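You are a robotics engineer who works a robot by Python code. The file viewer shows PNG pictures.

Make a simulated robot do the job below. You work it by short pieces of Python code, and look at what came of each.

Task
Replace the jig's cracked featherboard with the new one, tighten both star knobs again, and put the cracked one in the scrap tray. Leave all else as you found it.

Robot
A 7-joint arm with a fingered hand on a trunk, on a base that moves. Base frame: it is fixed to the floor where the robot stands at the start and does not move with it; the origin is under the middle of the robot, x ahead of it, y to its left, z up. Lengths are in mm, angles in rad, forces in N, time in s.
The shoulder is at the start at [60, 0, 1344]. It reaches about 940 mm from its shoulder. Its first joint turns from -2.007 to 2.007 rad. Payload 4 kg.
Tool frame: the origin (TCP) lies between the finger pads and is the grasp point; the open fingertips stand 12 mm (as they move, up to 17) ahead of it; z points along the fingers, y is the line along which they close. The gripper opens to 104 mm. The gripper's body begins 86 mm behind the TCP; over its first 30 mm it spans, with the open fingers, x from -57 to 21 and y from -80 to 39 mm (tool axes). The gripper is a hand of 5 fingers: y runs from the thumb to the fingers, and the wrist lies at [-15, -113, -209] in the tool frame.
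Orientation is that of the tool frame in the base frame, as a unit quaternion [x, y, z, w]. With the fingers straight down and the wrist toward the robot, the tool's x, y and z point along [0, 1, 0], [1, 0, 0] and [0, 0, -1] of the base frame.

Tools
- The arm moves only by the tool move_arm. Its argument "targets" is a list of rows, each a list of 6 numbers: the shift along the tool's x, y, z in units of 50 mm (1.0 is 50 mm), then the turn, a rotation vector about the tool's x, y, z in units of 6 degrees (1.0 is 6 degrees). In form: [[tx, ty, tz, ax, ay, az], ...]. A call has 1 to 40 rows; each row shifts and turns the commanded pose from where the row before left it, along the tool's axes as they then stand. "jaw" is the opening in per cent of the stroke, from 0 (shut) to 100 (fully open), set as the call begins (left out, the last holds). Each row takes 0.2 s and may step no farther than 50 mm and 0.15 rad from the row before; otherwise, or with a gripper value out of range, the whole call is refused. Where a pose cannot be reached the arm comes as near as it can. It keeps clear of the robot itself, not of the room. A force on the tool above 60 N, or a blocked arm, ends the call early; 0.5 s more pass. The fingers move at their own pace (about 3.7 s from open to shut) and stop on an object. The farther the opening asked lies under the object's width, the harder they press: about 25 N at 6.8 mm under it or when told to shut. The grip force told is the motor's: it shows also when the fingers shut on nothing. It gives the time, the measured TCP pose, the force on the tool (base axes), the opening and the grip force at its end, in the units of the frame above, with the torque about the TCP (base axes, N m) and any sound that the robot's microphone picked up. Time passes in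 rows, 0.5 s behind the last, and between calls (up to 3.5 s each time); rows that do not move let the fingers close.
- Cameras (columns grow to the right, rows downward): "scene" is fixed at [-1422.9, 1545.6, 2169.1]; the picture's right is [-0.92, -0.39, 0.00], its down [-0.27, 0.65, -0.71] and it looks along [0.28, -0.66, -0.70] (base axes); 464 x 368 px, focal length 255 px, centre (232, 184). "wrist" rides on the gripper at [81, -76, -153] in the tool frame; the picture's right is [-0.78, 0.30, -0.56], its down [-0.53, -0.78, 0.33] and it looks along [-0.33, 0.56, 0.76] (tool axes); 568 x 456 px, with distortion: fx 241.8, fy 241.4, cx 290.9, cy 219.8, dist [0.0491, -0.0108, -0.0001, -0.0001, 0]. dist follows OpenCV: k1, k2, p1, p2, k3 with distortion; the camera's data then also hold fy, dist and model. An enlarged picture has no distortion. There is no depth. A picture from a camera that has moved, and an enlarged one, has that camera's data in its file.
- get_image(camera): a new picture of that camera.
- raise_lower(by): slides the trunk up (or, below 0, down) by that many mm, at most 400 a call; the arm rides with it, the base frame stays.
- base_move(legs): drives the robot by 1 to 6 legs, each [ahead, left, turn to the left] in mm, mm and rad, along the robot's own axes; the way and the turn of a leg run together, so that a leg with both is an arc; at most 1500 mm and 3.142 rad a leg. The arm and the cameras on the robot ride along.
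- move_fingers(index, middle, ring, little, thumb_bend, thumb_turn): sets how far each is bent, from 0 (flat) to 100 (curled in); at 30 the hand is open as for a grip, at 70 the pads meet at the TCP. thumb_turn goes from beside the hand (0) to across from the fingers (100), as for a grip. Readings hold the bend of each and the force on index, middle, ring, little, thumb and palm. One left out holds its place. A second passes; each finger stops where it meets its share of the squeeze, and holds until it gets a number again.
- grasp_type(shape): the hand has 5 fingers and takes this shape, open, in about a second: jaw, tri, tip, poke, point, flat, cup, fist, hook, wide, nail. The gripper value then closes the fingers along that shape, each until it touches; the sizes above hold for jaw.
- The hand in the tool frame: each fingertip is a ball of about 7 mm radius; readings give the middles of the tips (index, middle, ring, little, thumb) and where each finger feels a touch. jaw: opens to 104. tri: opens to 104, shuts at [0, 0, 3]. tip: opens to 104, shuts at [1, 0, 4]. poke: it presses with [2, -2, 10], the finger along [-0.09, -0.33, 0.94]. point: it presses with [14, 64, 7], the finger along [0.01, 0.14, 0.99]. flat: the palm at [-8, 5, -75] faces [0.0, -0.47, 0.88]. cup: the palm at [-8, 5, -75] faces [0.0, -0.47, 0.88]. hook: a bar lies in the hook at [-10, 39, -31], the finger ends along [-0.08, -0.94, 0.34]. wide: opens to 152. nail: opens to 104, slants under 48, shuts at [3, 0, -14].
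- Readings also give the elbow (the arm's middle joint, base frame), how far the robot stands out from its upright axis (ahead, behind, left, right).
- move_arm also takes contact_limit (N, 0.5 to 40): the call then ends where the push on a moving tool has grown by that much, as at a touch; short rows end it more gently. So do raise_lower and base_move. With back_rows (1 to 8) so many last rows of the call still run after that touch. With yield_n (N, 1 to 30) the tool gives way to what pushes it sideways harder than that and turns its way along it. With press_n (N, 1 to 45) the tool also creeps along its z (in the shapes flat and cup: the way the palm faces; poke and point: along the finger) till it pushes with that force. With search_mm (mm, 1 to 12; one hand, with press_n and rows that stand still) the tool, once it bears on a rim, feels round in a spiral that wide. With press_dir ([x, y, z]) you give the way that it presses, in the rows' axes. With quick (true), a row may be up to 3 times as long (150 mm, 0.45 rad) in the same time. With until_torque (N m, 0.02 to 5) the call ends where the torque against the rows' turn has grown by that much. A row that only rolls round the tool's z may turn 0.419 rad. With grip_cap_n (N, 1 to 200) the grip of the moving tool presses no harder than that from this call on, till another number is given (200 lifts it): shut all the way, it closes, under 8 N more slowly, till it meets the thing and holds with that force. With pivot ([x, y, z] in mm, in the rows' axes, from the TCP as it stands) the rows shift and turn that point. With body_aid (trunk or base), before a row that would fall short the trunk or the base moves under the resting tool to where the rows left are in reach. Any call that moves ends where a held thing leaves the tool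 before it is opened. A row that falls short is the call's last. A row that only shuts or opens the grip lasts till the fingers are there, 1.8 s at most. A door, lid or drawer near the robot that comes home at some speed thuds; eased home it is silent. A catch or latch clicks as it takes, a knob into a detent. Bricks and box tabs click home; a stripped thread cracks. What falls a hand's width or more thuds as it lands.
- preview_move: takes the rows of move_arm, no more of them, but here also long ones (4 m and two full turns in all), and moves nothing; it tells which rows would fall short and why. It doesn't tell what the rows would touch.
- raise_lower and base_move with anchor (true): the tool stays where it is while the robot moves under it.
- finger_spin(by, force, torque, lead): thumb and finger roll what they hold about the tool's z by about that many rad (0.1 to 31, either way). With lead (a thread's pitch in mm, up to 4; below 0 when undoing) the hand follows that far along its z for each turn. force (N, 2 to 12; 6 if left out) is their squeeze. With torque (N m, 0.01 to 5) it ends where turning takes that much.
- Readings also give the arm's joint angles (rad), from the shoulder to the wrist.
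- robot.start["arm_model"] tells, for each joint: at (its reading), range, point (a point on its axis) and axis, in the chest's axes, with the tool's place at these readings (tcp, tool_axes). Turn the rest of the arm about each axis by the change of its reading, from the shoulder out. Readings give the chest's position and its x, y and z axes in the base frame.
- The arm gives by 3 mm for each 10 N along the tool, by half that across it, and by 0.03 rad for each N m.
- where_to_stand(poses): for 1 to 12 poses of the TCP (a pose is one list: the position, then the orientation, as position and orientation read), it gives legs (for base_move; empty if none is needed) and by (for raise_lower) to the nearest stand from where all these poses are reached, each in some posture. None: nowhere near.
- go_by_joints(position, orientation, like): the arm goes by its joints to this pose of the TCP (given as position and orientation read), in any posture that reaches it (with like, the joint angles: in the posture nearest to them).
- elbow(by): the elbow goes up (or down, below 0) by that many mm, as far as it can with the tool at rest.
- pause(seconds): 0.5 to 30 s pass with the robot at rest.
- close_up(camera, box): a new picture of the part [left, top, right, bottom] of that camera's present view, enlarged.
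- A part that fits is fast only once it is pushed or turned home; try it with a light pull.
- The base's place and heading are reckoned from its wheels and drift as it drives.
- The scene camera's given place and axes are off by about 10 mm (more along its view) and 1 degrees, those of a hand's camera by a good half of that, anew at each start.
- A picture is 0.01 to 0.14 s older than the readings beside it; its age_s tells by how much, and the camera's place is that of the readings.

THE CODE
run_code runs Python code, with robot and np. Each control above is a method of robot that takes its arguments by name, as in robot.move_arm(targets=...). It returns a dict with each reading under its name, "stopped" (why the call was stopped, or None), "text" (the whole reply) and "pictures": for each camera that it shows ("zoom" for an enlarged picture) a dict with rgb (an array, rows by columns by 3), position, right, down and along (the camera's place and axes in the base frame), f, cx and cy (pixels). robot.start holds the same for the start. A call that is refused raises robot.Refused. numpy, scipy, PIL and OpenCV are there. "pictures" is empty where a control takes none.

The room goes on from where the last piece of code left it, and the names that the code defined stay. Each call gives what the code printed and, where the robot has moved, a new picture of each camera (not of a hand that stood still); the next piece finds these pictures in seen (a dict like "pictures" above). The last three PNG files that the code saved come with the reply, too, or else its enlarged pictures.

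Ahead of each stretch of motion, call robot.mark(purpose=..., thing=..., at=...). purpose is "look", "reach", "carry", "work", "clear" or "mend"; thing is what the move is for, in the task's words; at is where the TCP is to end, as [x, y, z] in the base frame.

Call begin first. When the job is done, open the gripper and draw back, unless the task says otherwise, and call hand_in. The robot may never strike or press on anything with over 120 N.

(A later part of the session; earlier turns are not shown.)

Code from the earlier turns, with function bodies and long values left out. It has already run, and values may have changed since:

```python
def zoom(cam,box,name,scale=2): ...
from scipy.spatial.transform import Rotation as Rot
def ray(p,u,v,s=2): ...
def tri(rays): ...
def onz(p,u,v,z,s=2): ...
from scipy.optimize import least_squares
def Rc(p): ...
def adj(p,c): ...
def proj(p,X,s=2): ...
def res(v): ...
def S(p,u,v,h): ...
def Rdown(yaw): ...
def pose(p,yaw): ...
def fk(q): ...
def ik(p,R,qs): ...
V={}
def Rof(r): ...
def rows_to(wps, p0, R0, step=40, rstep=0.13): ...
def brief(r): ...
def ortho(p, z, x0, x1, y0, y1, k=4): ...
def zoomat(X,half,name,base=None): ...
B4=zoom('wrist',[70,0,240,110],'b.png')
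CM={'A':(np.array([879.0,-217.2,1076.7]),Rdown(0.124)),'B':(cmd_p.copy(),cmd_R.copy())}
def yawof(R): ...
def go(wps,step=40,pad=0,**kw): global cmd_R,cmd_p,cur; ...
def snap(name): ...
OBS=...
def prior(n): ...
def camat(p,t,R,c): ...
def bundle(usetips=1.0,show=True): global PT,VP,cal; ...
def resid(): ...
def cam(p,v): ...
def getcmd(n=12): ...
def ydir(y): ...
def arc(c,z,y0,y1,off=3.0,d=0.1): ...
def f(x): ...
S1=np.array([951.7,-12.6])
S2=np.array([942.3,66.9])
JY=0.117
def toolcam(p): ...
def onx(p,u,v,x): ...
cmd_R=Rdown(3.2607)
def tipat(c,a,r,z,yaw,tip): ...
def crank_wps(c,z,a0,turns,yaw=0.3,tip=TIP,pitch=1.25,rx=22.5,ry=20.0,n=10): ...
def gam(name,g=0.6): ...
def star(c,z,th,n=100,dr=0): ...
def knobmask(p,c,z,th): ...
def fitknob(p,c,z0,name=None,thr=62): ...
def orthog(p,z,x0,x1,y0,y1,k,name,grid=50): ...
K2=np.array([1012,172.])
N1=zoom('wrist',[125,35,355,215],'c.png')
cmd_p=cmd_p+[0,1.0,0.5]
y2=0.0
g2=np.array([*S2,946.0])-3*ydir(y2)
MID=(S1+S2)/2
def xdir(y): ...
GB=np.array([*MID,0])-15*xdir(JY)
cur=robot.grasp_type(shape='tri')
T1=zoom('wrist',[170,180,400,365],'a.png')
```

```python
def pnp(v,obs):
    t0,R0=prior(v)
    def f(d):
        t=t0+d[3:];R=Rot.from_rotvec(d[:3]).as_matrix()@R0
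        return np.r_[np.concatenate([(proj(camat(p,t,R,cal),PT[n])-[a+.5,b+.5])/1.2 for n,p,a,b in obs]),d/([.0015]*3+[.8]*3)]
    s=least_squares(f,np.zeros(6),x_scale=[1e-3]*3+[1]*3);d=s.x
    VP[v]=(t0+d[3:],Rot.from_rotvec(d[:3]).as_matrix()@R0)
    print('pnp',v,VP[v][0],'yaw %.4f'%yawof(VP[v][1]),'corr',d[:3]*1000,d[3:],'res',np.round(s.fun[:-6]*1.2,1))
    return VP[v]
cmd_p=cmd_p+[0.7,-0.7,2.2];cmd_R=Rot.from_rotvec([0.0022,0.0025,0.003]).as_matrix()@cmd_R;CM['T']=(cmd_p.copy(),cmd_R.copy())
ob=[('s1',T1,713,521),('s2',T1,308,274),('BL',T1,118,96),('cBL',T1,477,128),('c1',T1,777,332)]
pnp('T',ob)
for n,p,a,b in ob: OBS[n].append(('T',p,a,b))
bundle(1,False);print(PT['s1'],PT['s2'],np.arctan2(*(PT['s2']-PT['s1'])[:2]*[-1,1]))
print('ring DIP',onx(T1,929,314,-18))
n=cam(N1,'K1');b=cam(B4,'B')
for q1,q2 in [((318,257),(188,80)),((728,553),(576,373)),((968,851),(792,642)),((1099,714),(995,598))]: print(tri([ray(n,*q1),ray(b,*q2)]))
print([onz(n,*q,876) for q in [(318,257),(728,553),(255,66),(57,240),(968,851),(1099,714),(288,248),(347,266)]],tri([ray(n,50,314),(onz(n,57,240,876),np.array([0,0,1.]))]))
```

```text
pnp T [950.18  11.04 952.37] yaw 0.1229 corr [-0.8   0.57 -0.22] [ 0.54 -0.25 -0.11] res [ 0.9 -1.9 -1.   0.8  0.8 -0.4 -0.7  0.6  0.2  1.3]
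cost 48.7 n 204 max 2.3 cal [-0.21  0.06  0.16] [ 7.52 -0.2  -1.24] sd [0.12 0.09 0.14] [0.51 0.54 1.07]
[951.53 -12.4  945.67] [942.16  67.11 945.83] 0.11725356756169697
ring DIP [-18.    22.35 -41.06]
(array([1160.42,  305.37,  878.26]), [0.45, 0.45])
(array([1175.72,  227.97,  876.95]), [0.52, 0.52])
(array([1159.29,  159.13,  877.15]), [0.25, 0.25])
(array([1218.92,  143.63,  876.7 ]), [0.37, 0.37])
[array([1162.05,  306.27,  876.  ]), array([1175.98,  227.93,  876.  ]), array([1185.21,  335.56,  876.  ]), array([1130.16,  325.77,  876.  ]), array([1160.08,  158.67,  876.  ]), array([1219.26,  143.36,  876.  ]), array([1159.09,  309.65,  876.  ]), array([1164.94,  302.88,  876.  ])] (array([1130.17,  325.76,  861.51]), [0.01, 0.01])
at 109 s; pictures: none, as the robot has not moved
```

```python
S1=np.array([951.55,-12.5]);S2=np.array([942.2,67.0]);MID=(S1+S2)/2;GB=np.array([*MID,0])-18*xdir(JY)
go([(GB+[0,0,922],Rdown(JY),14)])
go([],pad=1,jaw=0,grip_cap_n=18)
snap('U0');U0=zoom('wrist',[170,180,400,365],'a.png')
LT=np.array([1022,-268,0.]);LS=np.array([940,-262,0.])
robot.mark(purpose='carry',thing='upper (sound) featherboard',at=[1005,-268,874])
go([(GB+[0,0,968],None,5)],contact_limit=8)
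snap('U1');U1=zoom('wrist',[170,180,400,365],'b.png')
```

```text
{'stopped': None, 'clock': 109.9, 'position': [949.5, 8.8, 922.4], 'orientation': [0.662, 0.749, 0.0, -0.002], 'ft_force': [0.4, -0.1, 0.5], 'wrist_torque': [0.02, 0.02, 0.0], 'width': 79.4, 'grip_force': 0.1, 'finger forces': [0.1, 0.1, 0.0, 0.0, 0.0, 0.1], 'fingertips': [[8.4, 45.3, 3.7], [-8.9, 45.7, 4.5], [-25.4, -7.3, -54.9], [-36.7, -8.6, -62.1], [-0.3, -46.9, 3.0]], 'joint angles': [1.264, 1.611, 0.85, 2.063, 0.328, -0.738, -1.641]}
  >> joints allow a turn about the tool's z of: [0.873, -3.84]
meas-cmd [ 0.52 -0.57  0.4 ] rot mrad [2.66 2.99 6.16]
{'stopped': None, 'clock': 112.2, 'position': [949.6, 8.8, 922.2], 'orientation': [0.662, 0.749, 0.0, -0.002], 'ft_force': [0.6, -0.1, 0.2], 'wrist_torque': [0.02, -0.01, 0.01], 'width': 48.5, 'grip_force': 17.9, 'finger forces': [9.1, 8.6, 0.1, 0.1, 17.4, 0.1], 'fingertips': [[9.4, 32.4, 4.2], [-8.9, 31.7, 4.5], [-24.6, -6.7, -61.9], [-36.4, -7.5, -67.8], [-0.7, -34.5, 3.1]], 'joint angles': [1.264, 1.611, 0.85, 2.061, 0.328, -0.738, -1.641]}
  >> mean force: [0.23, 0.29, -0.04]
  >> touch: [[9.3, 26.3, 3.9], [-8.9, 27.4, 4.0], -, -, [0.0, -28.7, 3.1]]
  >> joints allow a turn about the tool's z of: [0.873, -3.84]
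meas-cmd [ 0.62 -0.57  0.2 ] rot mrad [2.66 2.99 6.16]
cam tcp [949.18   8.39 921.57] -cmd [ 0.2  -0.98 -0.43] rot mrad [0.35 1.22 6.02] yaw 0.123
{'stopped': None, 'clock': 114.8, 'position': [950.0, 9.3, 968.1], 'orientation': [0.665, 0.747, -0.001, -0.002], 'ft_force': [0.4, -1.1, -0.4], 'wrist_torque': [-0.01, 0.04, 0.02], 'width': 48.5, 'grip_force': 17.6, 'finger forces': [8.9, 8.3, 0.0, 0.0, 17.2, 0.0], 'fingertips': [[9.4, 32.4, 4.2], [-8.3, 31.2, 3.8], [-25.1, -4.2, -66.6], [-36.8, -5.7, -70.8], [-0.7, -34.5, 3.1]], 'joint angles': [1.264, 1.478, 0.913, 2.147, 0.452, -0.744, -1.637]}
  >> touch: [[8.9, 26.7, 4.7], [-8.9, 26.7, 3.8], -, -, [0.3, -28.6, 3.0]]
  >> joints allow a turn about the tool's z of: [1.396, -3.84]
meas-cmd [ 1.02 -0.07  0.1 ] rot mrad [ 1.16  4.32 -0.98]
cam tcp [949.99   8.23 967.83] -cmd [ 1.02 -1.15 -0.17] rot mrad [ 2.14  3.7  -3.86] yaw 0.1131
at 115 s; pictures: scene, wrist, a.png, b.png
```

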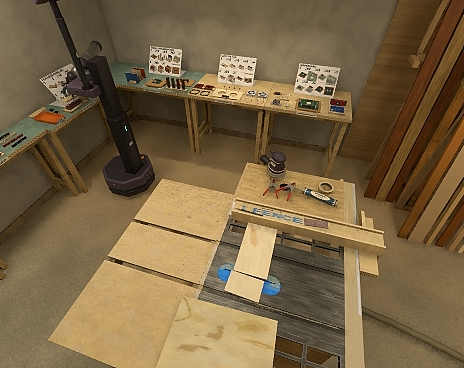

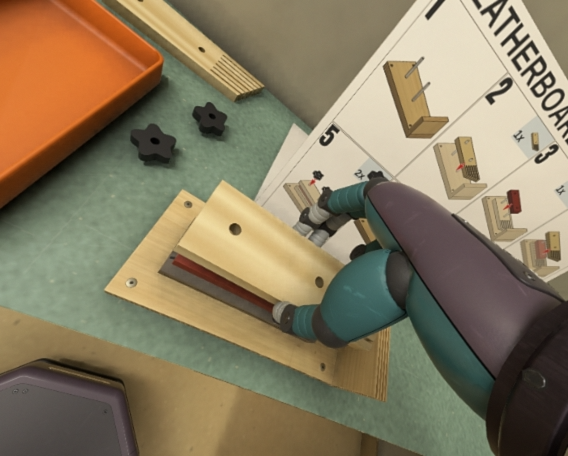

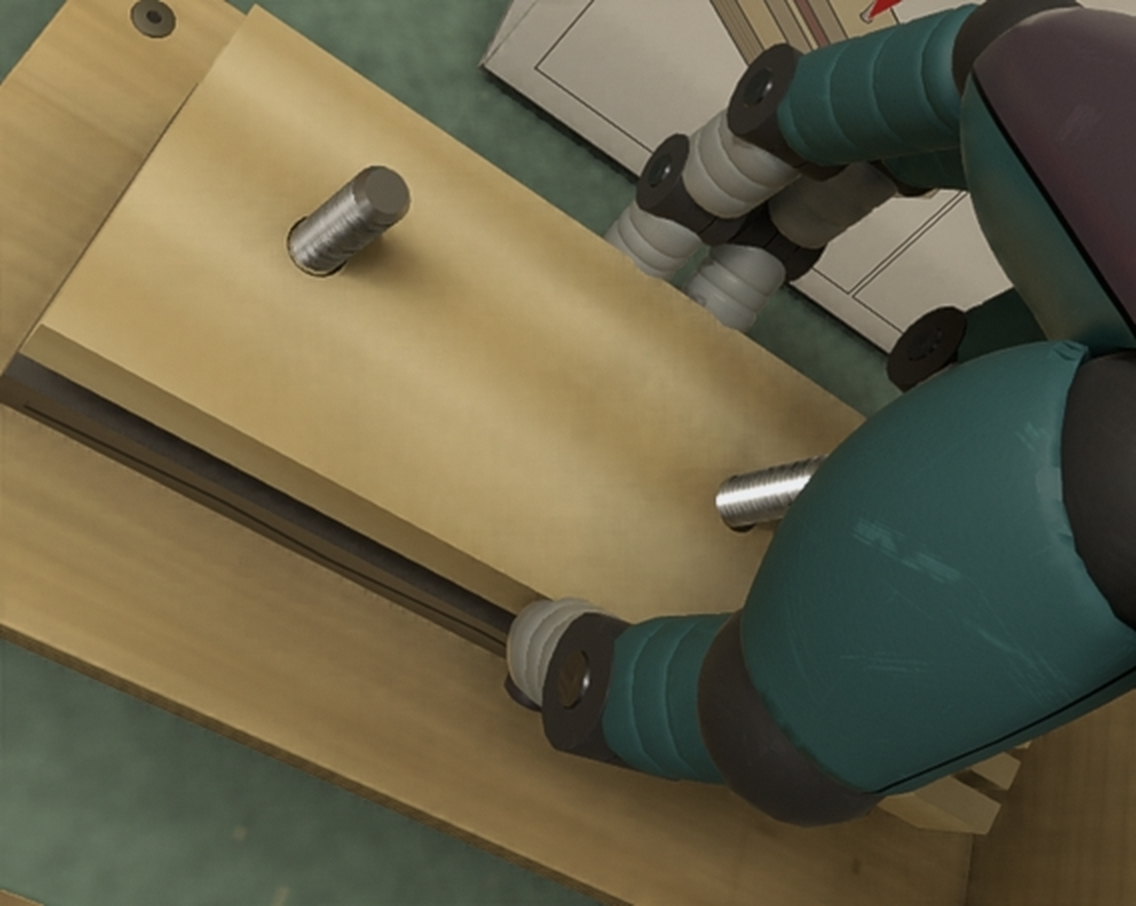

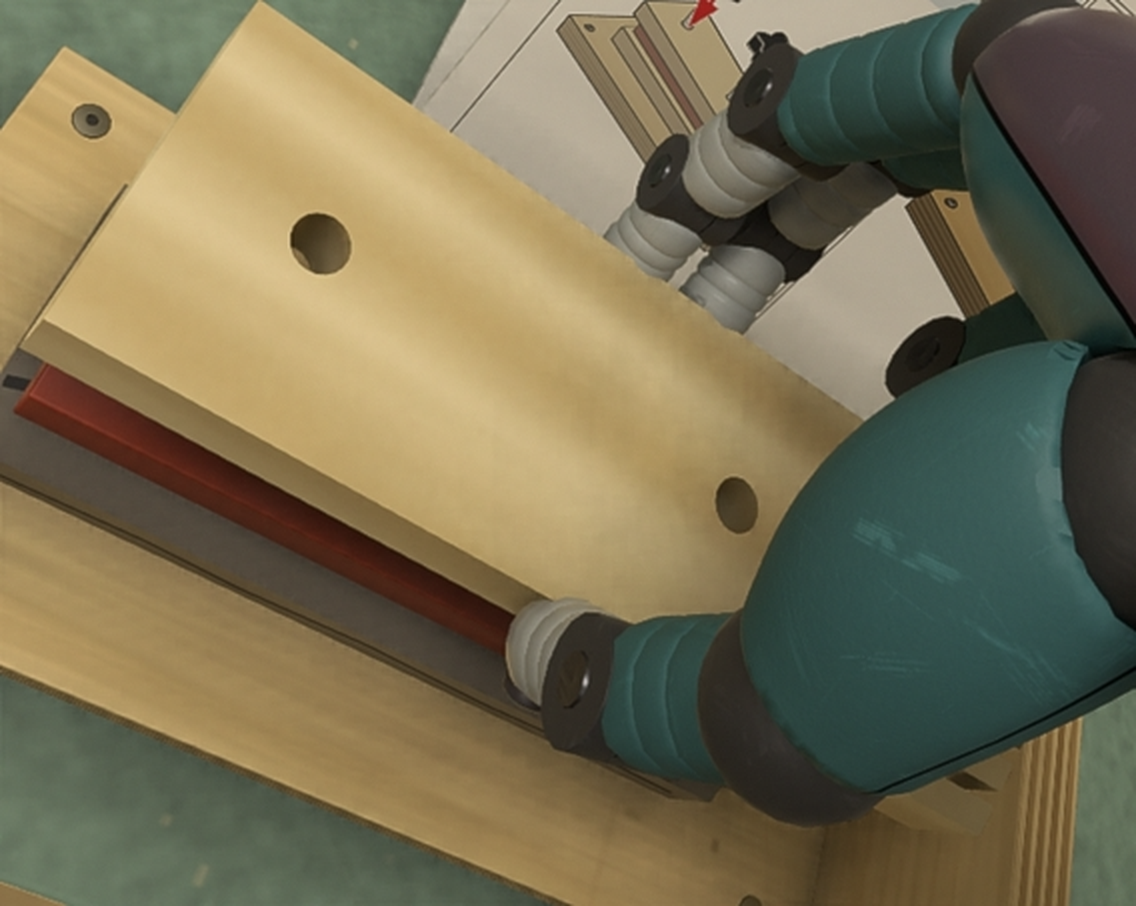

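```python
def UV(u,v,z): return np.array([*MID,z])+u*ydir(JY)+v*xdir(JY)
def sync(show=True):
    # after a stop: take the height at which the commanded pose was left
    global cmd_p,cmd_R
    t,R,e,n=getcmd(10)
    if show: print('sync',t,'was',cmd_p,Rot.from_matrix(R@cmd_R.T).as_rotvec()*1000)
    cmd_p=np.array([cmd_p[0],cmd_p[1],t[2]]);return t,R
LT=UV(0,-295,0)
robot.mark(purpose='carry',thing='upper (sound) featherboard',at=UV(0,-295,874).tolist())
go([(UV(0,-40,976),None,25),(UV(0,-255,976),None,45),(UV(0,-288,962),None),(UV(0,-295,925),None),(UV(0,-295,884),None,25)])
go([(UV(0,-295,871),None,1.5)],contact_limit=3.5)
if cur['stopped']: sync()
snap('U2');U2=zoom('wrist',[170,180,400,365],'b.png')
```

```text
{'stopped': None, 'clock': 117.4, 'position': [983.2, -265.5, 882.8], 'orientation': [0.665, 0.747, -0.002, 0.0], 'ft_force': [0.0, -0.4, -0.4], 'wrist_torque': [0.0, 0.01, 0.02], 'width': 48.3, 'grip_force': 18.0, 'finger forces': [8.7, 8.4, 0.0, 0.0, 17.2, 0.0], 'fingertips': [[8.2, 31.5, 4.6], [-8.3, 31.2, 3.8], [-25.1, -4.2, -66.6], [-36.8, -5.7, -70.8], [-0.7, -34.5, 3.1]], 'joint angles': [1.367, 1.471, 0.586, 1.447, 0.487, 0.087, -1.826]}
  >> touch: [[8.2, 26.6, 3.7], [-9.3, 26.9, 3.7], -, -, [0.3, -29.0, 3.3]]
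  >> joints allow a turn about the tool's z of: [2.094, -2.269]
meas-cmd [ 1.89  0.23 -1.2 ] rot mrad [-2.99  2.66 -0.98]
{'stopped': "stopped in row 9: the force on the tool changed by as much as was asked; the commanded pose now lies on the row's line, as far along as the tool got", 'clock': 119.9, 'position': [982.2, -266.8, 874.8], 'orientation': [0.665, 0.747, -0.002, 0.0], 'ft_force': [-0.8, 0.0, 0.9], 'wrist_torque': [0.03, 0.01, -0.03], 'width': 48.2, 'grip_force': 18.1, 'finger forces': [8.6, 8.5, 0.0, 0.0, 17.7, 0.1], 'fingertips': [[8.1, 30.8, 3.7], [-8.3, 31.2, 3.8], [-25.1, -4.2, -66.6], [-36.8, -5.7, -70.8], [-0.7, -34.5, 3.1]], 'joint angles': [1.37, 1.494, 0.588, 1.429, 0.475, 0.084, -1.829]}
  >> touch: [[7.8, 27.3, 4.1], [-9.6, 26.5, 3.7], -, -, [-0.3, -28.2, 3.2]]
  >> joints allow a turn about the tool's z of: [2.269, -2.269]
  >> stopped in row 9: the force on the tool changed by as much as was asked; the commanded pose now lies on the row's line, as far along as the tool got
meas-cmd [ 0.89 -1.07  3.8 ] rot mrad [-2.99  2.66 -0.98]
sync [ 981.98 -265.78  873.99] was [ 981.31 -265.73  871.  ] [-0.53 -0.13  0.14]
cam tcp [ 980.88 -266.01  873.55] -cmd [-0.44 -0.27 -0.43] rot mrad [-2.63  0.44 -2.69] yaw 0.1143
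at 120 s; pictures: scene, wrist, b.png
```

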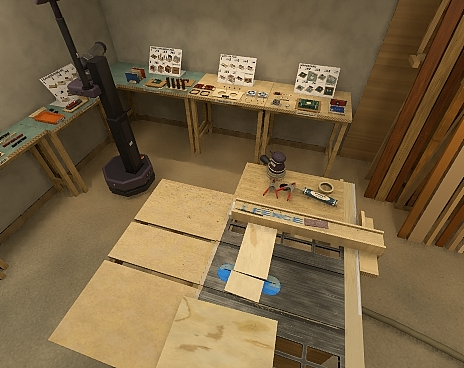

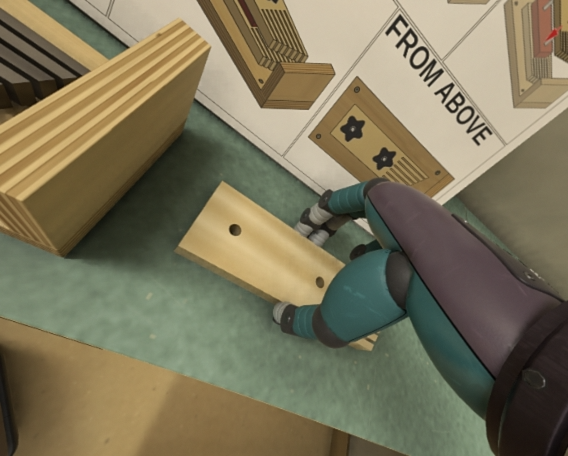

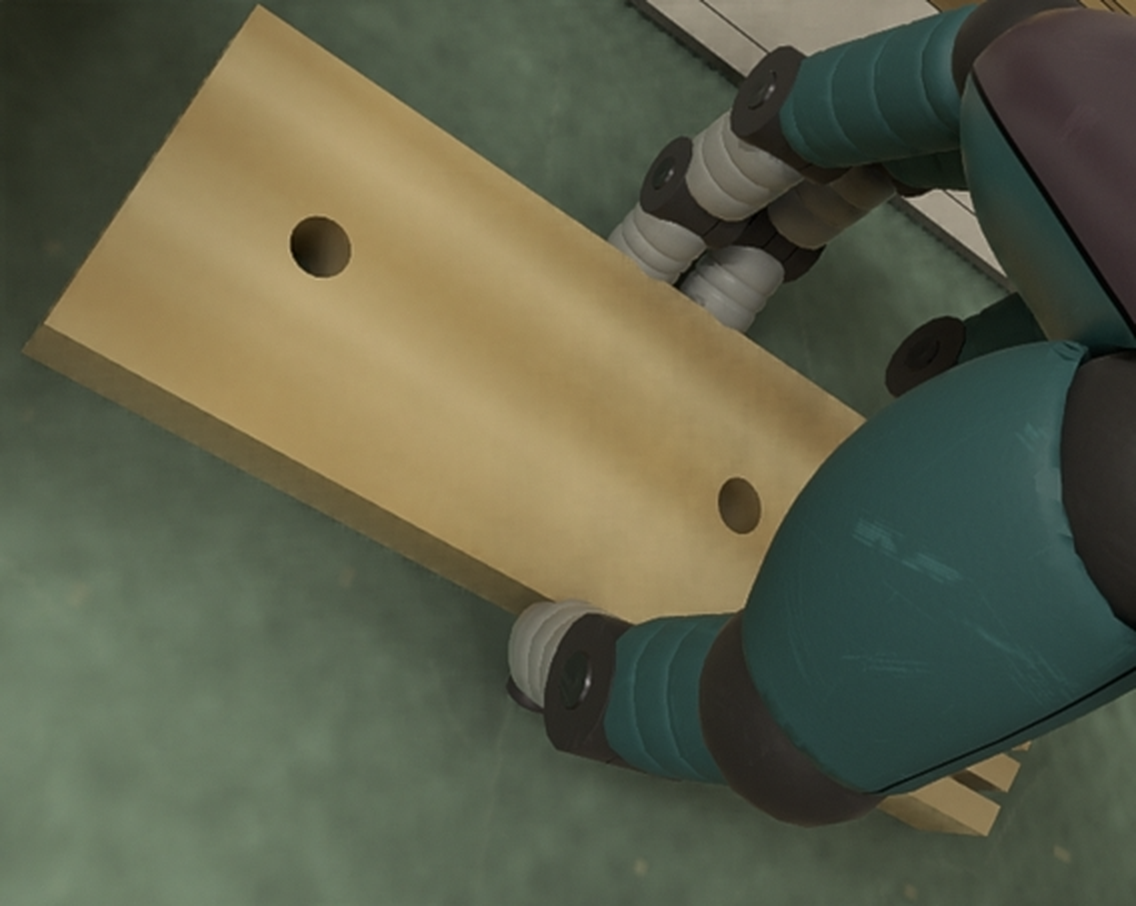

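```python
robot.mark(purpose='clear',thing='upper (sound) featherboard',at=UV(0,-295,905).tolist())
go([],pad=1,jaw=68)
robot.mark(purpose='reach',thing='red spacer',at=UV(0,0,907).tolist())
go([(UV(0,-295,895),None,20),(UV(0,-265,945),None),(UV(0,-215,968),None),(UV(0,-25,968),None,48),(UV(0,0,950),None)])
snap('T2');T2=zoom('wrist',[170,180,400,365],'a.png')
```

```text
{'stopped': None, 'clock': 121.4, 'position': [982.6, -266.9, 874.5], 'orientation': [0.665, 0.747, -0.002, 0.0], 'ft_force': [-0.5, 0.2, 0.6], 'wrist_torque': [0.02, -0.02, 0.0], 'width': 73.0, 'grip_force': 0.1, 'finger forces': [0.0, 0.0, 0.1, 0.0, 0.0, 0.1], 'fingertips': [[7.3, 41.3, 4.0], [-9.8, 42.3, 3.3], [-25.4, -6.5, -57.0], [-37.4, -8.4, -63.5], [0.0, -43.5, 2.9]], 'joint angles': [1.37, 1.496, 0.59, 1.429, 0.475, 0.084, -1.829]}
  >> mean force: [-0.28, -0.07, 0.27]
  >> joints allow a turn about the tool's z of: [2.269, -2.269]
meas-cmd [ 1.29 -1.17  0.51] rot mrad [-2.99  2.66 -0.98]
{'stopped': None, 'clock': 124.2, 'position': [944.9, 26.1, 952.0], 'orientation': [0.665, 0.747, -0.002, 0.0], 'ft_force': [1.0, 0.1, 0.1], 'wrist_torque': [0.02, -0.01, -0.02], 'width': 72.9, 'grip_force': 0.0, 'finger forces': [0.1, 0.0, 0.0, 0.0, 0.0, 0.1], 'fingertips': [[9.4, 42.0, 3.4], [-9.8, 42.3, 3.3], [-25.2, -7.3, -56.5], [-35.8, -8.2, -61.9], [0.0, -43.5, 2.9]], 'joint angles': [1.215, 1.532, 0.883, 2.142, 0.382, -0.801, -1.58]}
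  >> joints allow a turn about the tool's z of: [1.047, -3.84]
meas-cmd [-1.98 -1.15  2.  ] rot mrad [-2.99  2.66 -0.98]
cam tcp [944.72  25.49 951.12] -cmd [-2.16 -1.76  1.12] rot mrad [-3.72 -0.62 -4.38] yaw 0.1126
at 124 s; pictures: scene, wrist, a.png
```

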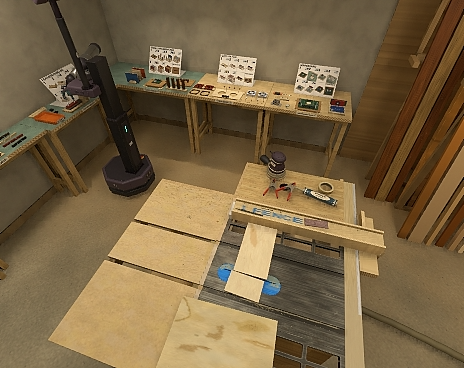

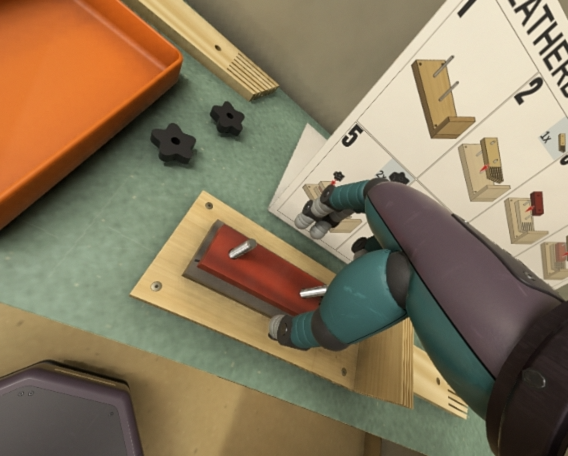

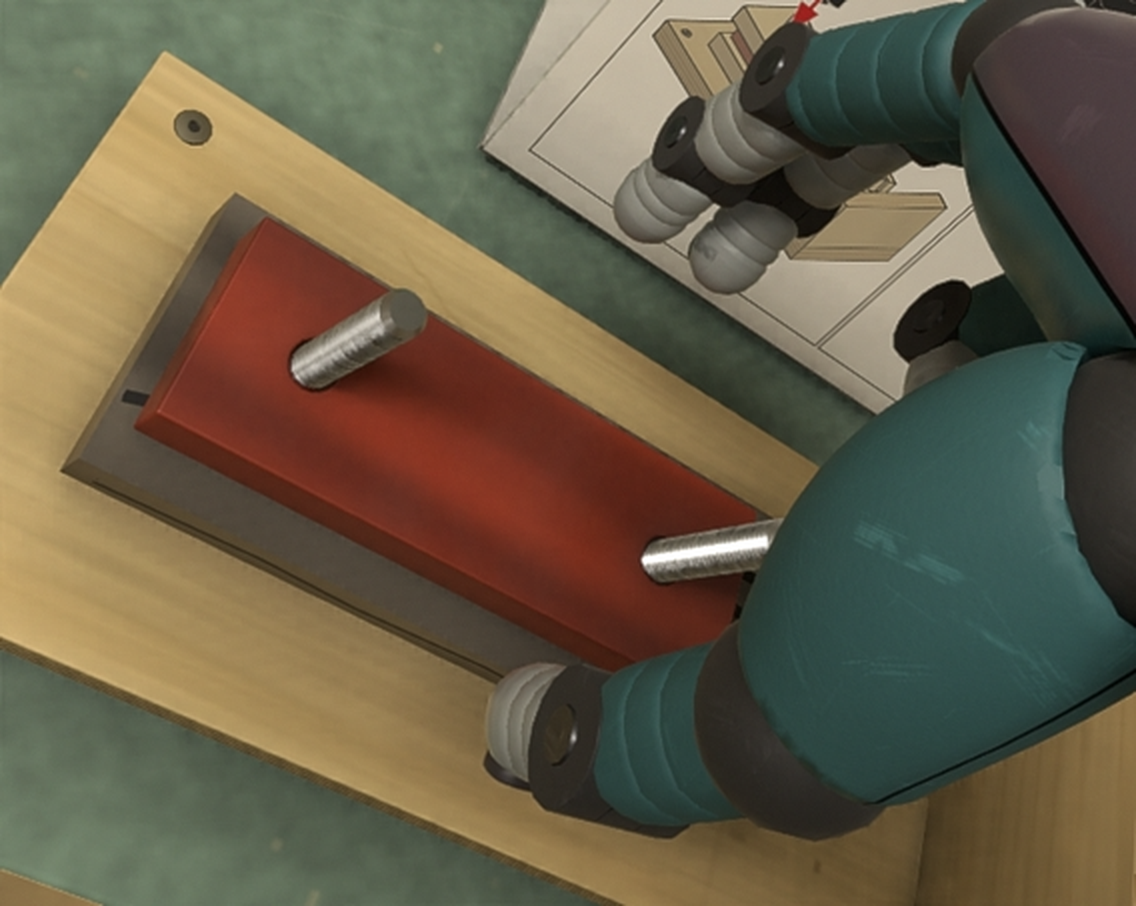

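```python
pnp('T2',[('s2',T2,408,311),('BL',T2,193,127),('cBL',T2,530,150),('c1',T2,819,346)])
c=cam(T2,'T2')
def toUV(X): d=X-np.array([*MID,0]);return np.array([d@ydir(JY),d@xdir(JY),X[2]])
print([toUV(onz(c,*q,909)) for q in [(157,413),(267,219),(314,366),(658,561)]],toUV(onz(c,135,427,894)),toUV(onz(c,235,194,894)))
print(tri([ray(c,314,366),(np.array([*S2,0]),np.array([0,0,1.]))]),tri([ray(c,658,561),(np.array([*S1,0]),np.array([0,0,1.]))]))
go([(UV(0.8,0,918),None,16)],jaw=62)
go([(UV(0.8,0,907),None,4)],contact_limit=4)
if not cur['stopped']:
    go([],pad=1,jaw=0,grip_cap_n=16)
    snap('W0');W0=zoom('wrist',[170,180,400,365],'a.png')
    robot.mark(purpose='carry',thing='red spacer',at=UV(0,-280,889).tolist())
    go([(UV(0.8,0,968),None,5)],contact_limit=8)
    snap('W1');W1=zoom('wrist',[170,180,400,365],'b.png')
```

```text
pnp T2 [944.86  26.49 951.43] yaw 0.1134 corr [ 0.14 -0.03 -0.9 ] [ 0.05  0.7  -0.13] res [-0.5 -0.1  0.5 -0.8 -0.3  0.3  0.1  0.7]
[array([-20.04,  59.91, 909.  ]), array([ 19.21,  59.76, 909.  ]), array([ -0.32,  40.36, 909.  ]), array([ -0.54, -38.77, 909.  ])] [-19.43  59.77 894.  ] [ 27.64  65.06 894.  ]
(array([942.22,  67.05, 908.04]), [0.06, 0.06]) (array([951.62, -12.44, 907.21]), [0.09, 0.09])
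{'stopped': None, 'clock': 125.4, 'position': [946.6, 26.2, 916.3], 'orientation': [0.665, 0.747, -0.002, 0.0], 'ft_force': [-0.2, 0.0, 0.9], 'wrist_torque': [0.01, 0.03, 0.01], 'width': 65.1, 'grip_force': 0.0, 'finger forces': [0.1, 0.0, 0.0, 0.0, 0.0, 0.0], 'fingertips': [[8.6, 39.1, 4.0], [-9.3, 38.9, 4.6], [-25.3, -7.0, -54.6], [-36.7, -8.6, -62.5], [0.1, -40.1, 3.5]], 'joint angles': [1.208, 1.625, 0.838, 2.07, 0.3, -0.794, -1.573]}
  >> joints allow a turn about the tool's z of: [0.873, -3.84]
meas-cmd [-1.07 -1.14 -1.7 ] rot mrad [-2.99  2.66 -0.98]
{'stopped': None, 'clock': 126.4, 'position': [947.0, 27.1, 907.4], 'orientation': [0.665, 0.747, -0.002, 0.0], 'ft_force': [0.8, 0.7, -0.2], 'wrist_torque': [-0.01, 0.02, -0.01], 'width': 65.1, 'grip_force': 0.0, 'finger forces': [0.0, 0.1, 0.0, 0.0, 0.1, 0.1], 'fingertips': [[8.6, 39.1, 4.0], [-9.3, 38.9, 4.6], [-25.3, -7.0, -54.6], [-36.7, -8.6, -62.5], [0.1, -40.1, 3.5]], 'joint angles': [1.201, 1.649, 0.824, 2.047, 0.276, -0.791, -1.566]}
  >> joints allow a turn about the tool's z of: [0.698, -3.84]
meas-cmd [-0.67 -0.24  0.4 ] rot mrad [-2.99  2.66 -0.98]
{'stopped': None, 'clock': 128.5, 'position': [948.5, 28.1, 905.8], 'orientation': [0.665, 0.747, -0.002, 0.0], 'ft_force': [0.4, 0.7, 0.7], 'wrist_torque': [-0.02, -0.04, 0.0], 'width': 34.2, 'grip_force': 15.9, 'finger forces': [8.2, 7.5, 0.0, 0.1, 15.3, 0.0], 'fingertips': [[7.1, 22.8, 4.4], [-9.3, 23.1, 2.9], [-25.2, -6.0, -61.2], [-36.5, -8.0, -66.4], [-0.5, -27.2, 3.0]], 'joint angles': [1.211, 1.66, 0.834, 2.047, 0.283, -0.796, -1.588]}
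  >> mean force: [0.16, 0.11, 0.04]
  >> touch: [[8.2, 17.6, 3.7], [-8.9, 18.8, 3.0], -, -, [-0.2, -21.6, 2.8]]
  >> joints allow a turn about the tool's z of: [0.698, -3.84]
meas-cmd [ 0.83  0.76 -1.2 ] rot mrad [-2.99  2.66 -0.98]
cam tcp [946.62  28.05 904.58] -cmd [-1.05  0.71 -2.42] rot mrad [-2.35  0.99 -3.69] yaw 0.1133
{'stopped': None, 'clock': 131.6, 'position': [947.7, 27.9, 968.4], 'orientation': [0.665, 0.747, -0.002, 0.0], 'ft_force': [-0.9, 0.5, -0.7], 'wrist_torque': [0.02, -0.02, 0.0], 'width': 33.9, 'grip_force': 15.9, 'finger forces': [7.8, 7.9, 0.0, 0.0, 15.6, 0.0], 'fingertips': [[7.1, 22.8, 4.4], [-9.3, 23.1, 2.9], [-25.4, -4.4, -64.7], [-37.3, -4.6, -71.3], [-0.5, -27.2, 3.0]], 'joint angles': [1.213, 1.485, 0.915, 2.162, 0.44, -0.798, -1.59]}
  >> touch: [[7.6, 17.8, 4.0], [-9.1, 18.1, 2.5], -, -, [-0.6, -21.8, 3.5]]
  >> joints allow a turn about the tool's z of: [1.222, -3.84]
meas-cmd [0.03 0.56 0.4 ] rot mrad [-2.99  2.66 -0.98]
cam tcp [946.64  26.44 967.14] -cmd [-1.02 -0.9  -0.86] rot mrad [-3.03  2.1  -3.75] yaw 0.1132
at 132 s; pictures: scene, wrist, a.png, b.png
```

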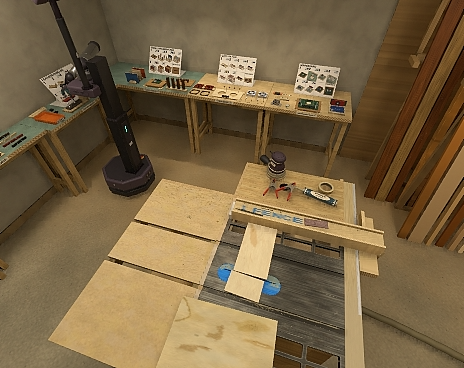

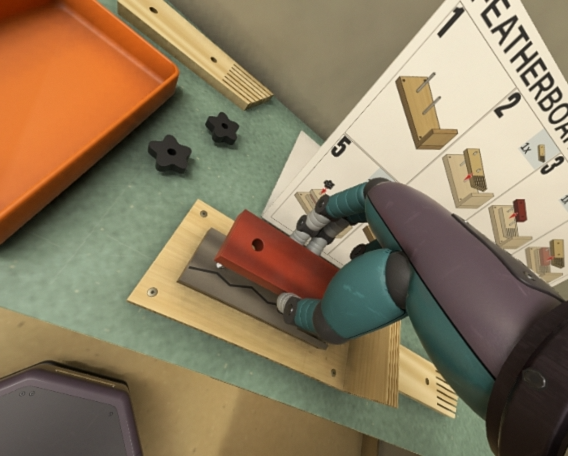

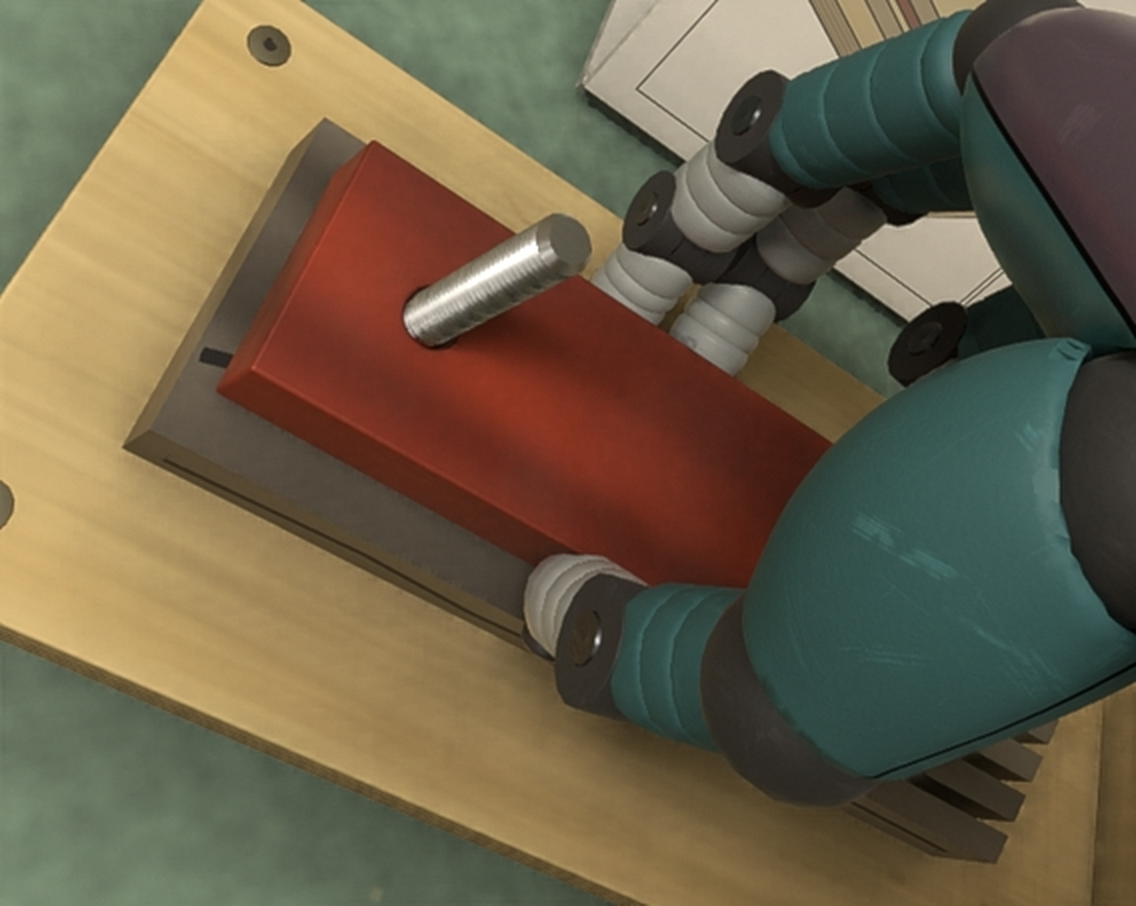

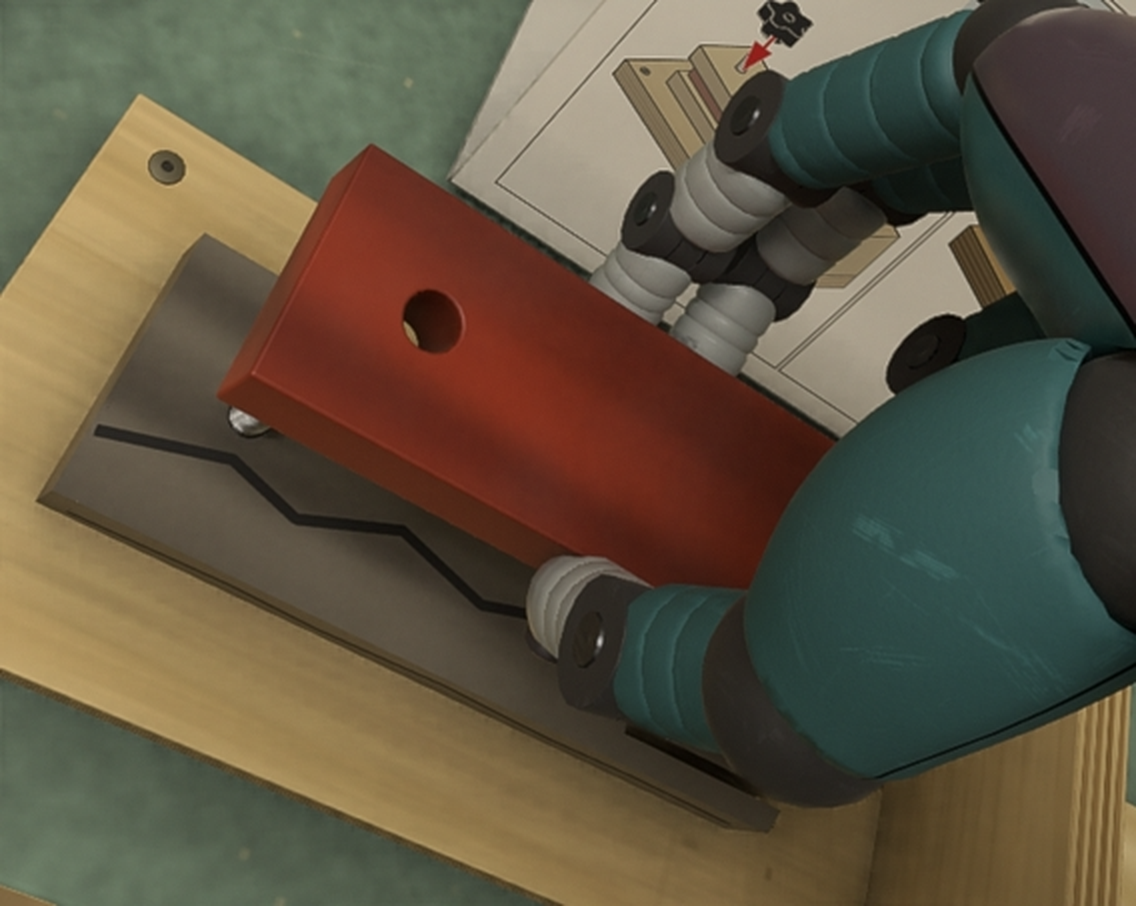

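```python
go([(UV(0,-25,974),None,25),(UV(0,-245,974),None,45),(UV(0,-274,958),None),(UV(0,-280,925),None),(UV(0,-280,896),None,25)])
go([(UV(0,-280,885),None,1.5)],contact_limit=3.5)
if cur['stopped']:
    sync()
    robot.mark(purpose='clear',thing='red spacer',at=UV(0,-280,910).tolist())
    go([],pad=1,jaw=55)
    snap('W2');W2=zoom('wrist',[170,180,400,365],'a.png')
    robot.mark(purpose='reach',thing='cracked featherboard',at=UV(0,-35,892).tolist())
    go([(UV(0,-280,908),None,20),(UV(0,-258,950),None,48),(UV(0,-215,968),None,48),(UV(0,-55,968),None,48),(UV(0.8,-35,945),None),(UV(0.8,-35,920),None,25)],jaw=76)
    snap('T3');T3=zoom('wrist',[170,180,400,365],'b.png')
```

```text
{'stopped': None, 'clock': 134.2, 'position': [979.2, -250.8, 895.4], 'orientation': [0.665, 0.747, -0.001, -0.001], 'ft_force': [0.0, 0.2, -0.6], 'wrist_torque': [-0.01, -0.01, -0.03], 'width': 33.9, 'grip_force': 16.1, 'finger forces': [7.7, 7.9, 0.1, 0.1, 15.6, 0.0], 'fingertips': [[7.2, 22.4, 4.0], [-9.3, 23.1, 2.9], [-25.4, -4.4, -64.7], [-37.3, -4.6, -71.3], [-0.5, -27.2, 3.0]], 'joint angles': [1.382, 1.438, 0.611, 1.524, 0.454, 0.038, -1.789]}
  >> touch: [[8.1, 17.4, 4.1], [-9.3, 17.5, 3.0], -, -, [0.0, -22.0, 3.3]]
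  >> joints allow a turn about the tool's z of: [2.443, -2.443]
meas-cmd [-0.36  0.04 -0.6 ] rot mrad [-0.17  2.82 -0.98]
{'stopped': "stopped in row 8: the force on the tool changed by as much as was asked; the commanded pose now lies on the row's line, as far along as the tool got", 'clock': 136.7, 'position': [979.9, -252.0, 887.1], 'orientation': [0.665, 0.747, -0.001, 0.0], 'ft_force': [0.2, 0.9, 0.4], 'wrist_torque': [0.01, 0.02, -0.04], 'width': 34.0, 'grip_force': 15.7, 'finger forces': [7.6, 7.9, 0.0, 0.1, 15.9, 0.0], 'fingertips': [[7.2, 22.4, 4.0], [-9.3, 23.1, 2.9], [-25.4, -4.4, -64.7], [-37.3, -4.6, -71.3], [-0.5, -27.2, 3.0]], 'joint angles': [1.382, 1.464, 0.613, 1.503, 0.442, 0.04, -1.792]}
  >> touch: [[8.4, 18.3, 3.7], [-9.4, 18.1, 2.1], -, -, [0.0, -21.9, 2.7]]
  >> joints allow a turn about the tool's z of: [2.443, -2.443]
  >> stopped in row 8: the force on the tool changed by as much as was asked; the commanded pose now lies on the row's line, as far along as the tool got
meas-cmd [ 0.34 -1.16  2.1 ] rot mrad [-1.49  1.33 -0.98]
sync [ 980.11 -250.38  887.06] was [ 979.56 -250.84  885.  ] [-0.71 -0.18  0.29]
{'stopped': None, 'clock': 138.1, 'position': [980.2, -252.0, 886.8], 'orientation': [0.665, 0.747, -0.002, 0.0], 'ft_force': [-0.6, -0.1, -0.4], 'wrist_torque': [0.01, 0.05, 0.01], 'width': 57.1, 'grip_force': 0.1, 'finger forces': [0.0, 0.1, 0.0, 0.1, 0.1, 0.0], 'fingertips': [[9.6, 35.7, 3.9], [-9.1, 34.9, 4.1], [-24.7, -7.2, -55.7], [-35.9, -8.5, -61.6], [-0.4, -36.8, 2.1]], 'joint angles': [1.382, 1.464, 0.613, 1.501, 0.443, 0.04, -1.791]}
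  >> mean force: [0.1, -0.18, -0.12]
  >> joints allow a turn about the tool's z of: [2.443, -2.443]
meas-cmd [ 0.64 -1.16 -0.26] rot mrad [-2.99  2.66 -0.98]
cam tcp [ 980.26 -251.59  885.52] -cmd [ 0.7  -0.76 -1.55] rot mrad [-2.94  2.29 -3.18] yaw 0.1138
{'stopped': None, 'clock': 140.6, 'position': [951.0, -8.4, 921.0], 'orientation': [0.665, 0.747, -0.002, 0.0], 'ft_force': [-0.6, 0.0, 0.1], 'wrist_torque': [-0.04, -0.03, 0.02], 'width': 78.0, 'grip_force': 0.0, 'finger forces': [0.1, 0.0, 0.1, 0.0, 0.1, 0.1], 'fingertips': [[9.3, 47.1, 3.7], [-8.9, 45.6, 4.5], [-24.7, -7.2, -55.7], [-35.9, -8.5, -61.6], [0.1, -48.2, 3.4]], 'joint angles': [1.264, 1.56, 0.817, 2.051, 0.312, -0.689, -1.59]}
  >> joints allow a turn about the tool's z of: [1.047, -3.665]
meas-cmd [-0.76 -0.98  1.  ] rot mrad [-2.99  2.66 -0.98]
cam tcp [950.67  -9.17 920.82] -cmd [-1.08 -1.76  0.82] rot mrad [-3.63  0.47 -4.05] yaw 0.1129
at 141 s; pictures: scene, wrist, a.png, b.png
```

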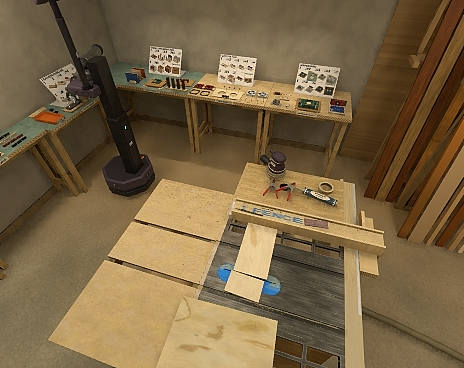

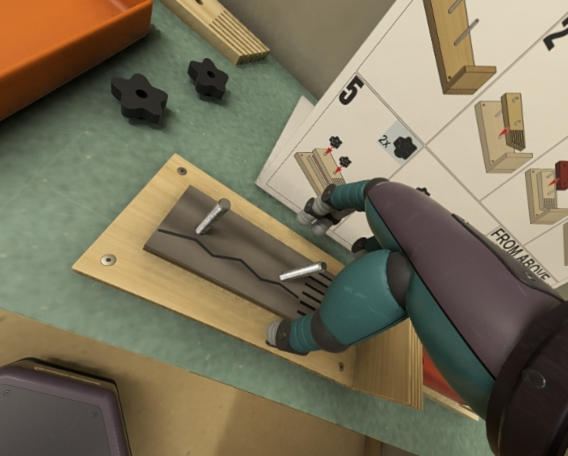

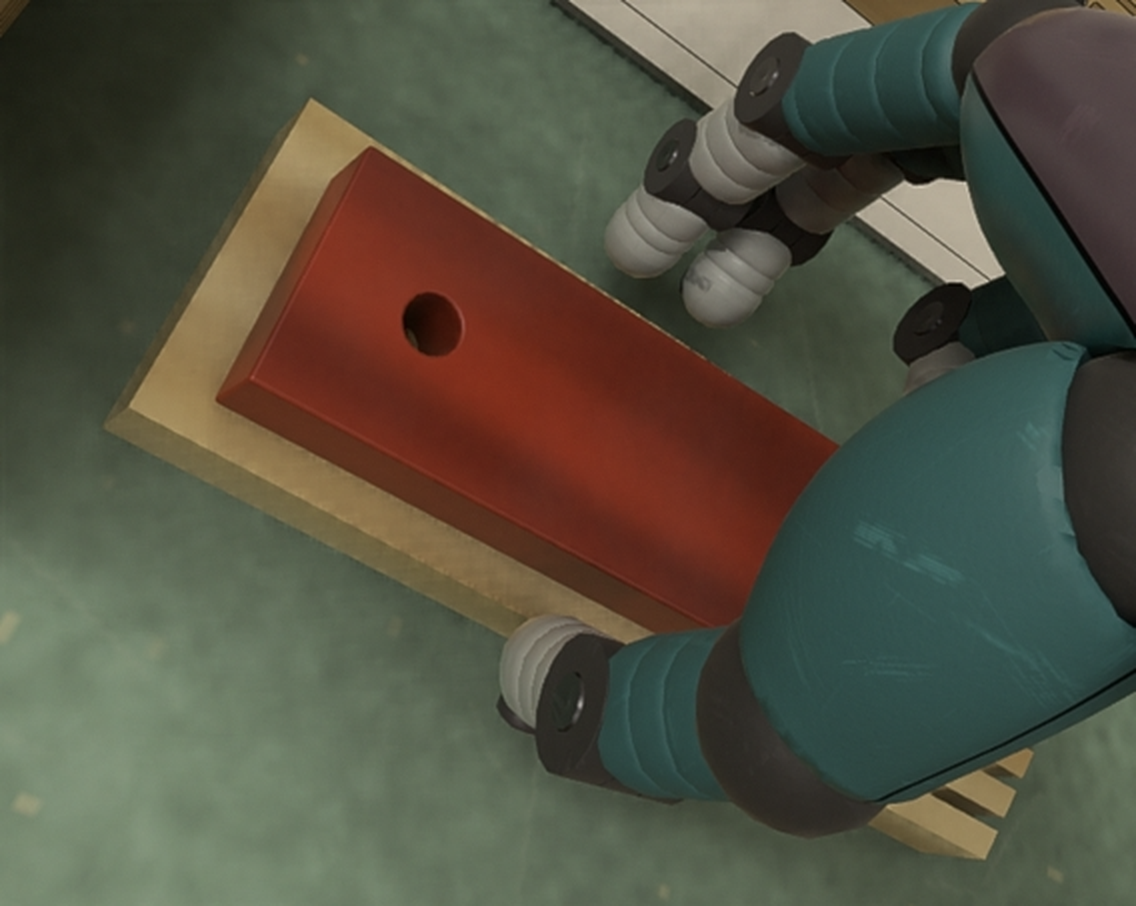

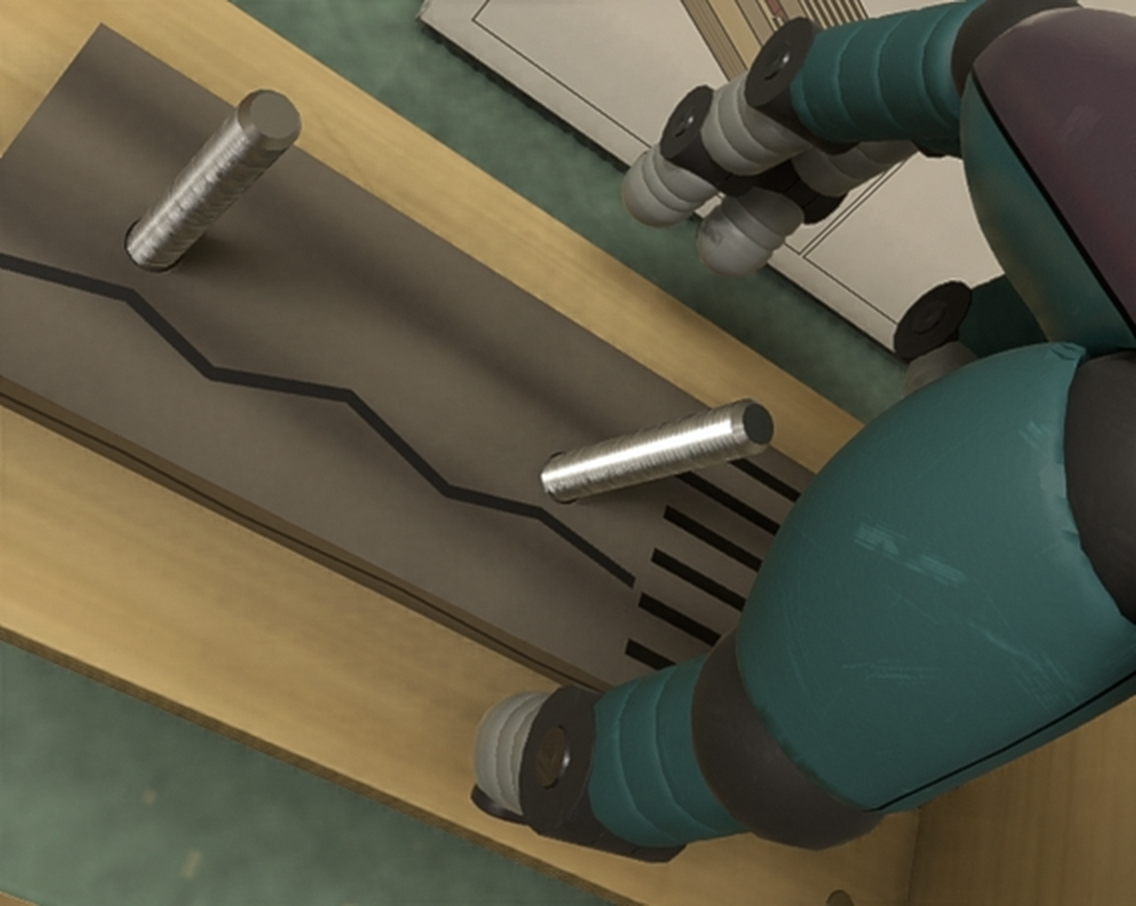

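```python
go([(UV(0.8,-35,891.5),None,5)],contact_limit=4)
if not cur['stopped']:
    go([],pad=1,jaw=0,grip_cap_n=18)
    snap('X0');X0=zoom('wrist',[170,180,400,365],'a.png')
    robot.mark(purpose='carry',thing='cracked featherboard',at=[990,280,878])
    go([(UV(0.8,-35,968),None,5)],contact_limit=8)
    snap('X1');X1=zoom('wrist',[170,180,400,365],'b.png')
orthog(cam(V['F'],'F'),893,800,1250,100,450,1.8,'c.png')
```

```text
{'stopped': None, 'clock': 142.3, 'position': [953.5, -9.1, 891.8], 'orientation': [0.665, 0.747, -0.002, 0.0], 'ft_force': [-0.1, -0.1, 0.3], 'wrist_torque': [-0.02, -0.02, -0.02], 'width': 78.0, 'grip_force': 0.0, 'finger forces': [0.1, 0.0, 0.1, 0.1, 0.0, 0.0], 'fingertips': [[9.3, 47.1, 3.7], [-8.9, 45.6, 4.5], [-24.7, -7.2, -55.7], [-35.9, -8.5, -61.6], [0.1, -48.2, 3.4]], 'joint angles': [1.262, 1.655, 0.785, 1.976, 0.241, -0.681, -1.593]}
  >> joints allow a turn about the tool's z of: [0.873, -3.665]
meas-cmd [ 1.74 -1.68  0.3 ] rot mrad [-2.99  2.66 -0.98]
{'stopped': None, 'clock': 144.4, 'position': [953.2, -9.3, 892.0], 'orientation': [0.665, 0.747, -0.001, 0.0], 'ft_force': [0.4, -1.2, 0.0], 'wrist_torque': [0.01, -0.01, 0.02], 'width': 47.9, 'grip_force': 17.8, 'finger forces': [9.1, 8.5, 0.0, 0.0, 17.2, 0.1], 'fingertips': [[8.9, 31.5, 3.7], [-9.6, 31.0, 3.5], [-24.8, -7.3, -62.2], [-36.1, -8.4, -67.4], [-0.1, -34.3, 3.2]], 'joint angles': [1.264, 1.656, 0.785, 1.976, 0.239, -0.682, -1.593]}
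  >> mean force: [0.16, -0.14, 0.05]
  >> touch: [[8.3, 25.8, 3.7], [-8.8, 26.9, 3.7], -, -, [0.7, -28.3, 2.5]]
  >> joints allow a turn about the tool's z of: [0.873, -3.665]
meas-cmd [ 1.44 -1.88  0.5 ] rot mrad [-1.49  1.33 -0.98]
cam tcp [952.11  -8.72 891.23] -cmd [ 0.36 -1.3  -0.27] rot mrad [-2.87 -0.24 -3.58] yaw 0.1134
{'stopped': None, 'clock': 148.1, 'position': [952.2, -7.0, 968.0], 'orientation': [0.665, 0.747, -0.002, 0.0], 'ft_force': [0.1, 0.6, -1.8], 'wrist_torque': [-0.01, 0.02, -0.01], 'width': 47.9, 'grip_force': 17.8, 'finger forces': [9.2, 8.5, 0.0, 0.0, 17.6, 0.0], 'fingertips': [[8.9, 31.5, 3.7], [-9.6, 31.0, 3.5], [-25.6, -5.1, -65.3], [-37.2, -5.9, -71.0], [1.3, -33.6, 2.6]], 'joint angles': [1.264, 1.424, 0.876, 2.129, 0.436, -0.679, -1.597]}
  >> touch: [[9.3, 27.1, 4.2], [-9.6, 27.2, 4.3], -, -, [1.2, -28.9, 3.4]]
  >> joints allow a turn about the tool's z of: [3.142, -3.665]
meas-cmd [0.44 0.42 0.  ] rot mrad [-2.99  2.66 -0.98]
cam tcp [952.1   -7.77 968.66] -cmd [ 0.35 -0.35  0.66] rot mrad [-2.62 -0.86 -2.27] yaw 0.1147
at 148 s; pictures: scene, wrist, a.png, b.png, c.png
```

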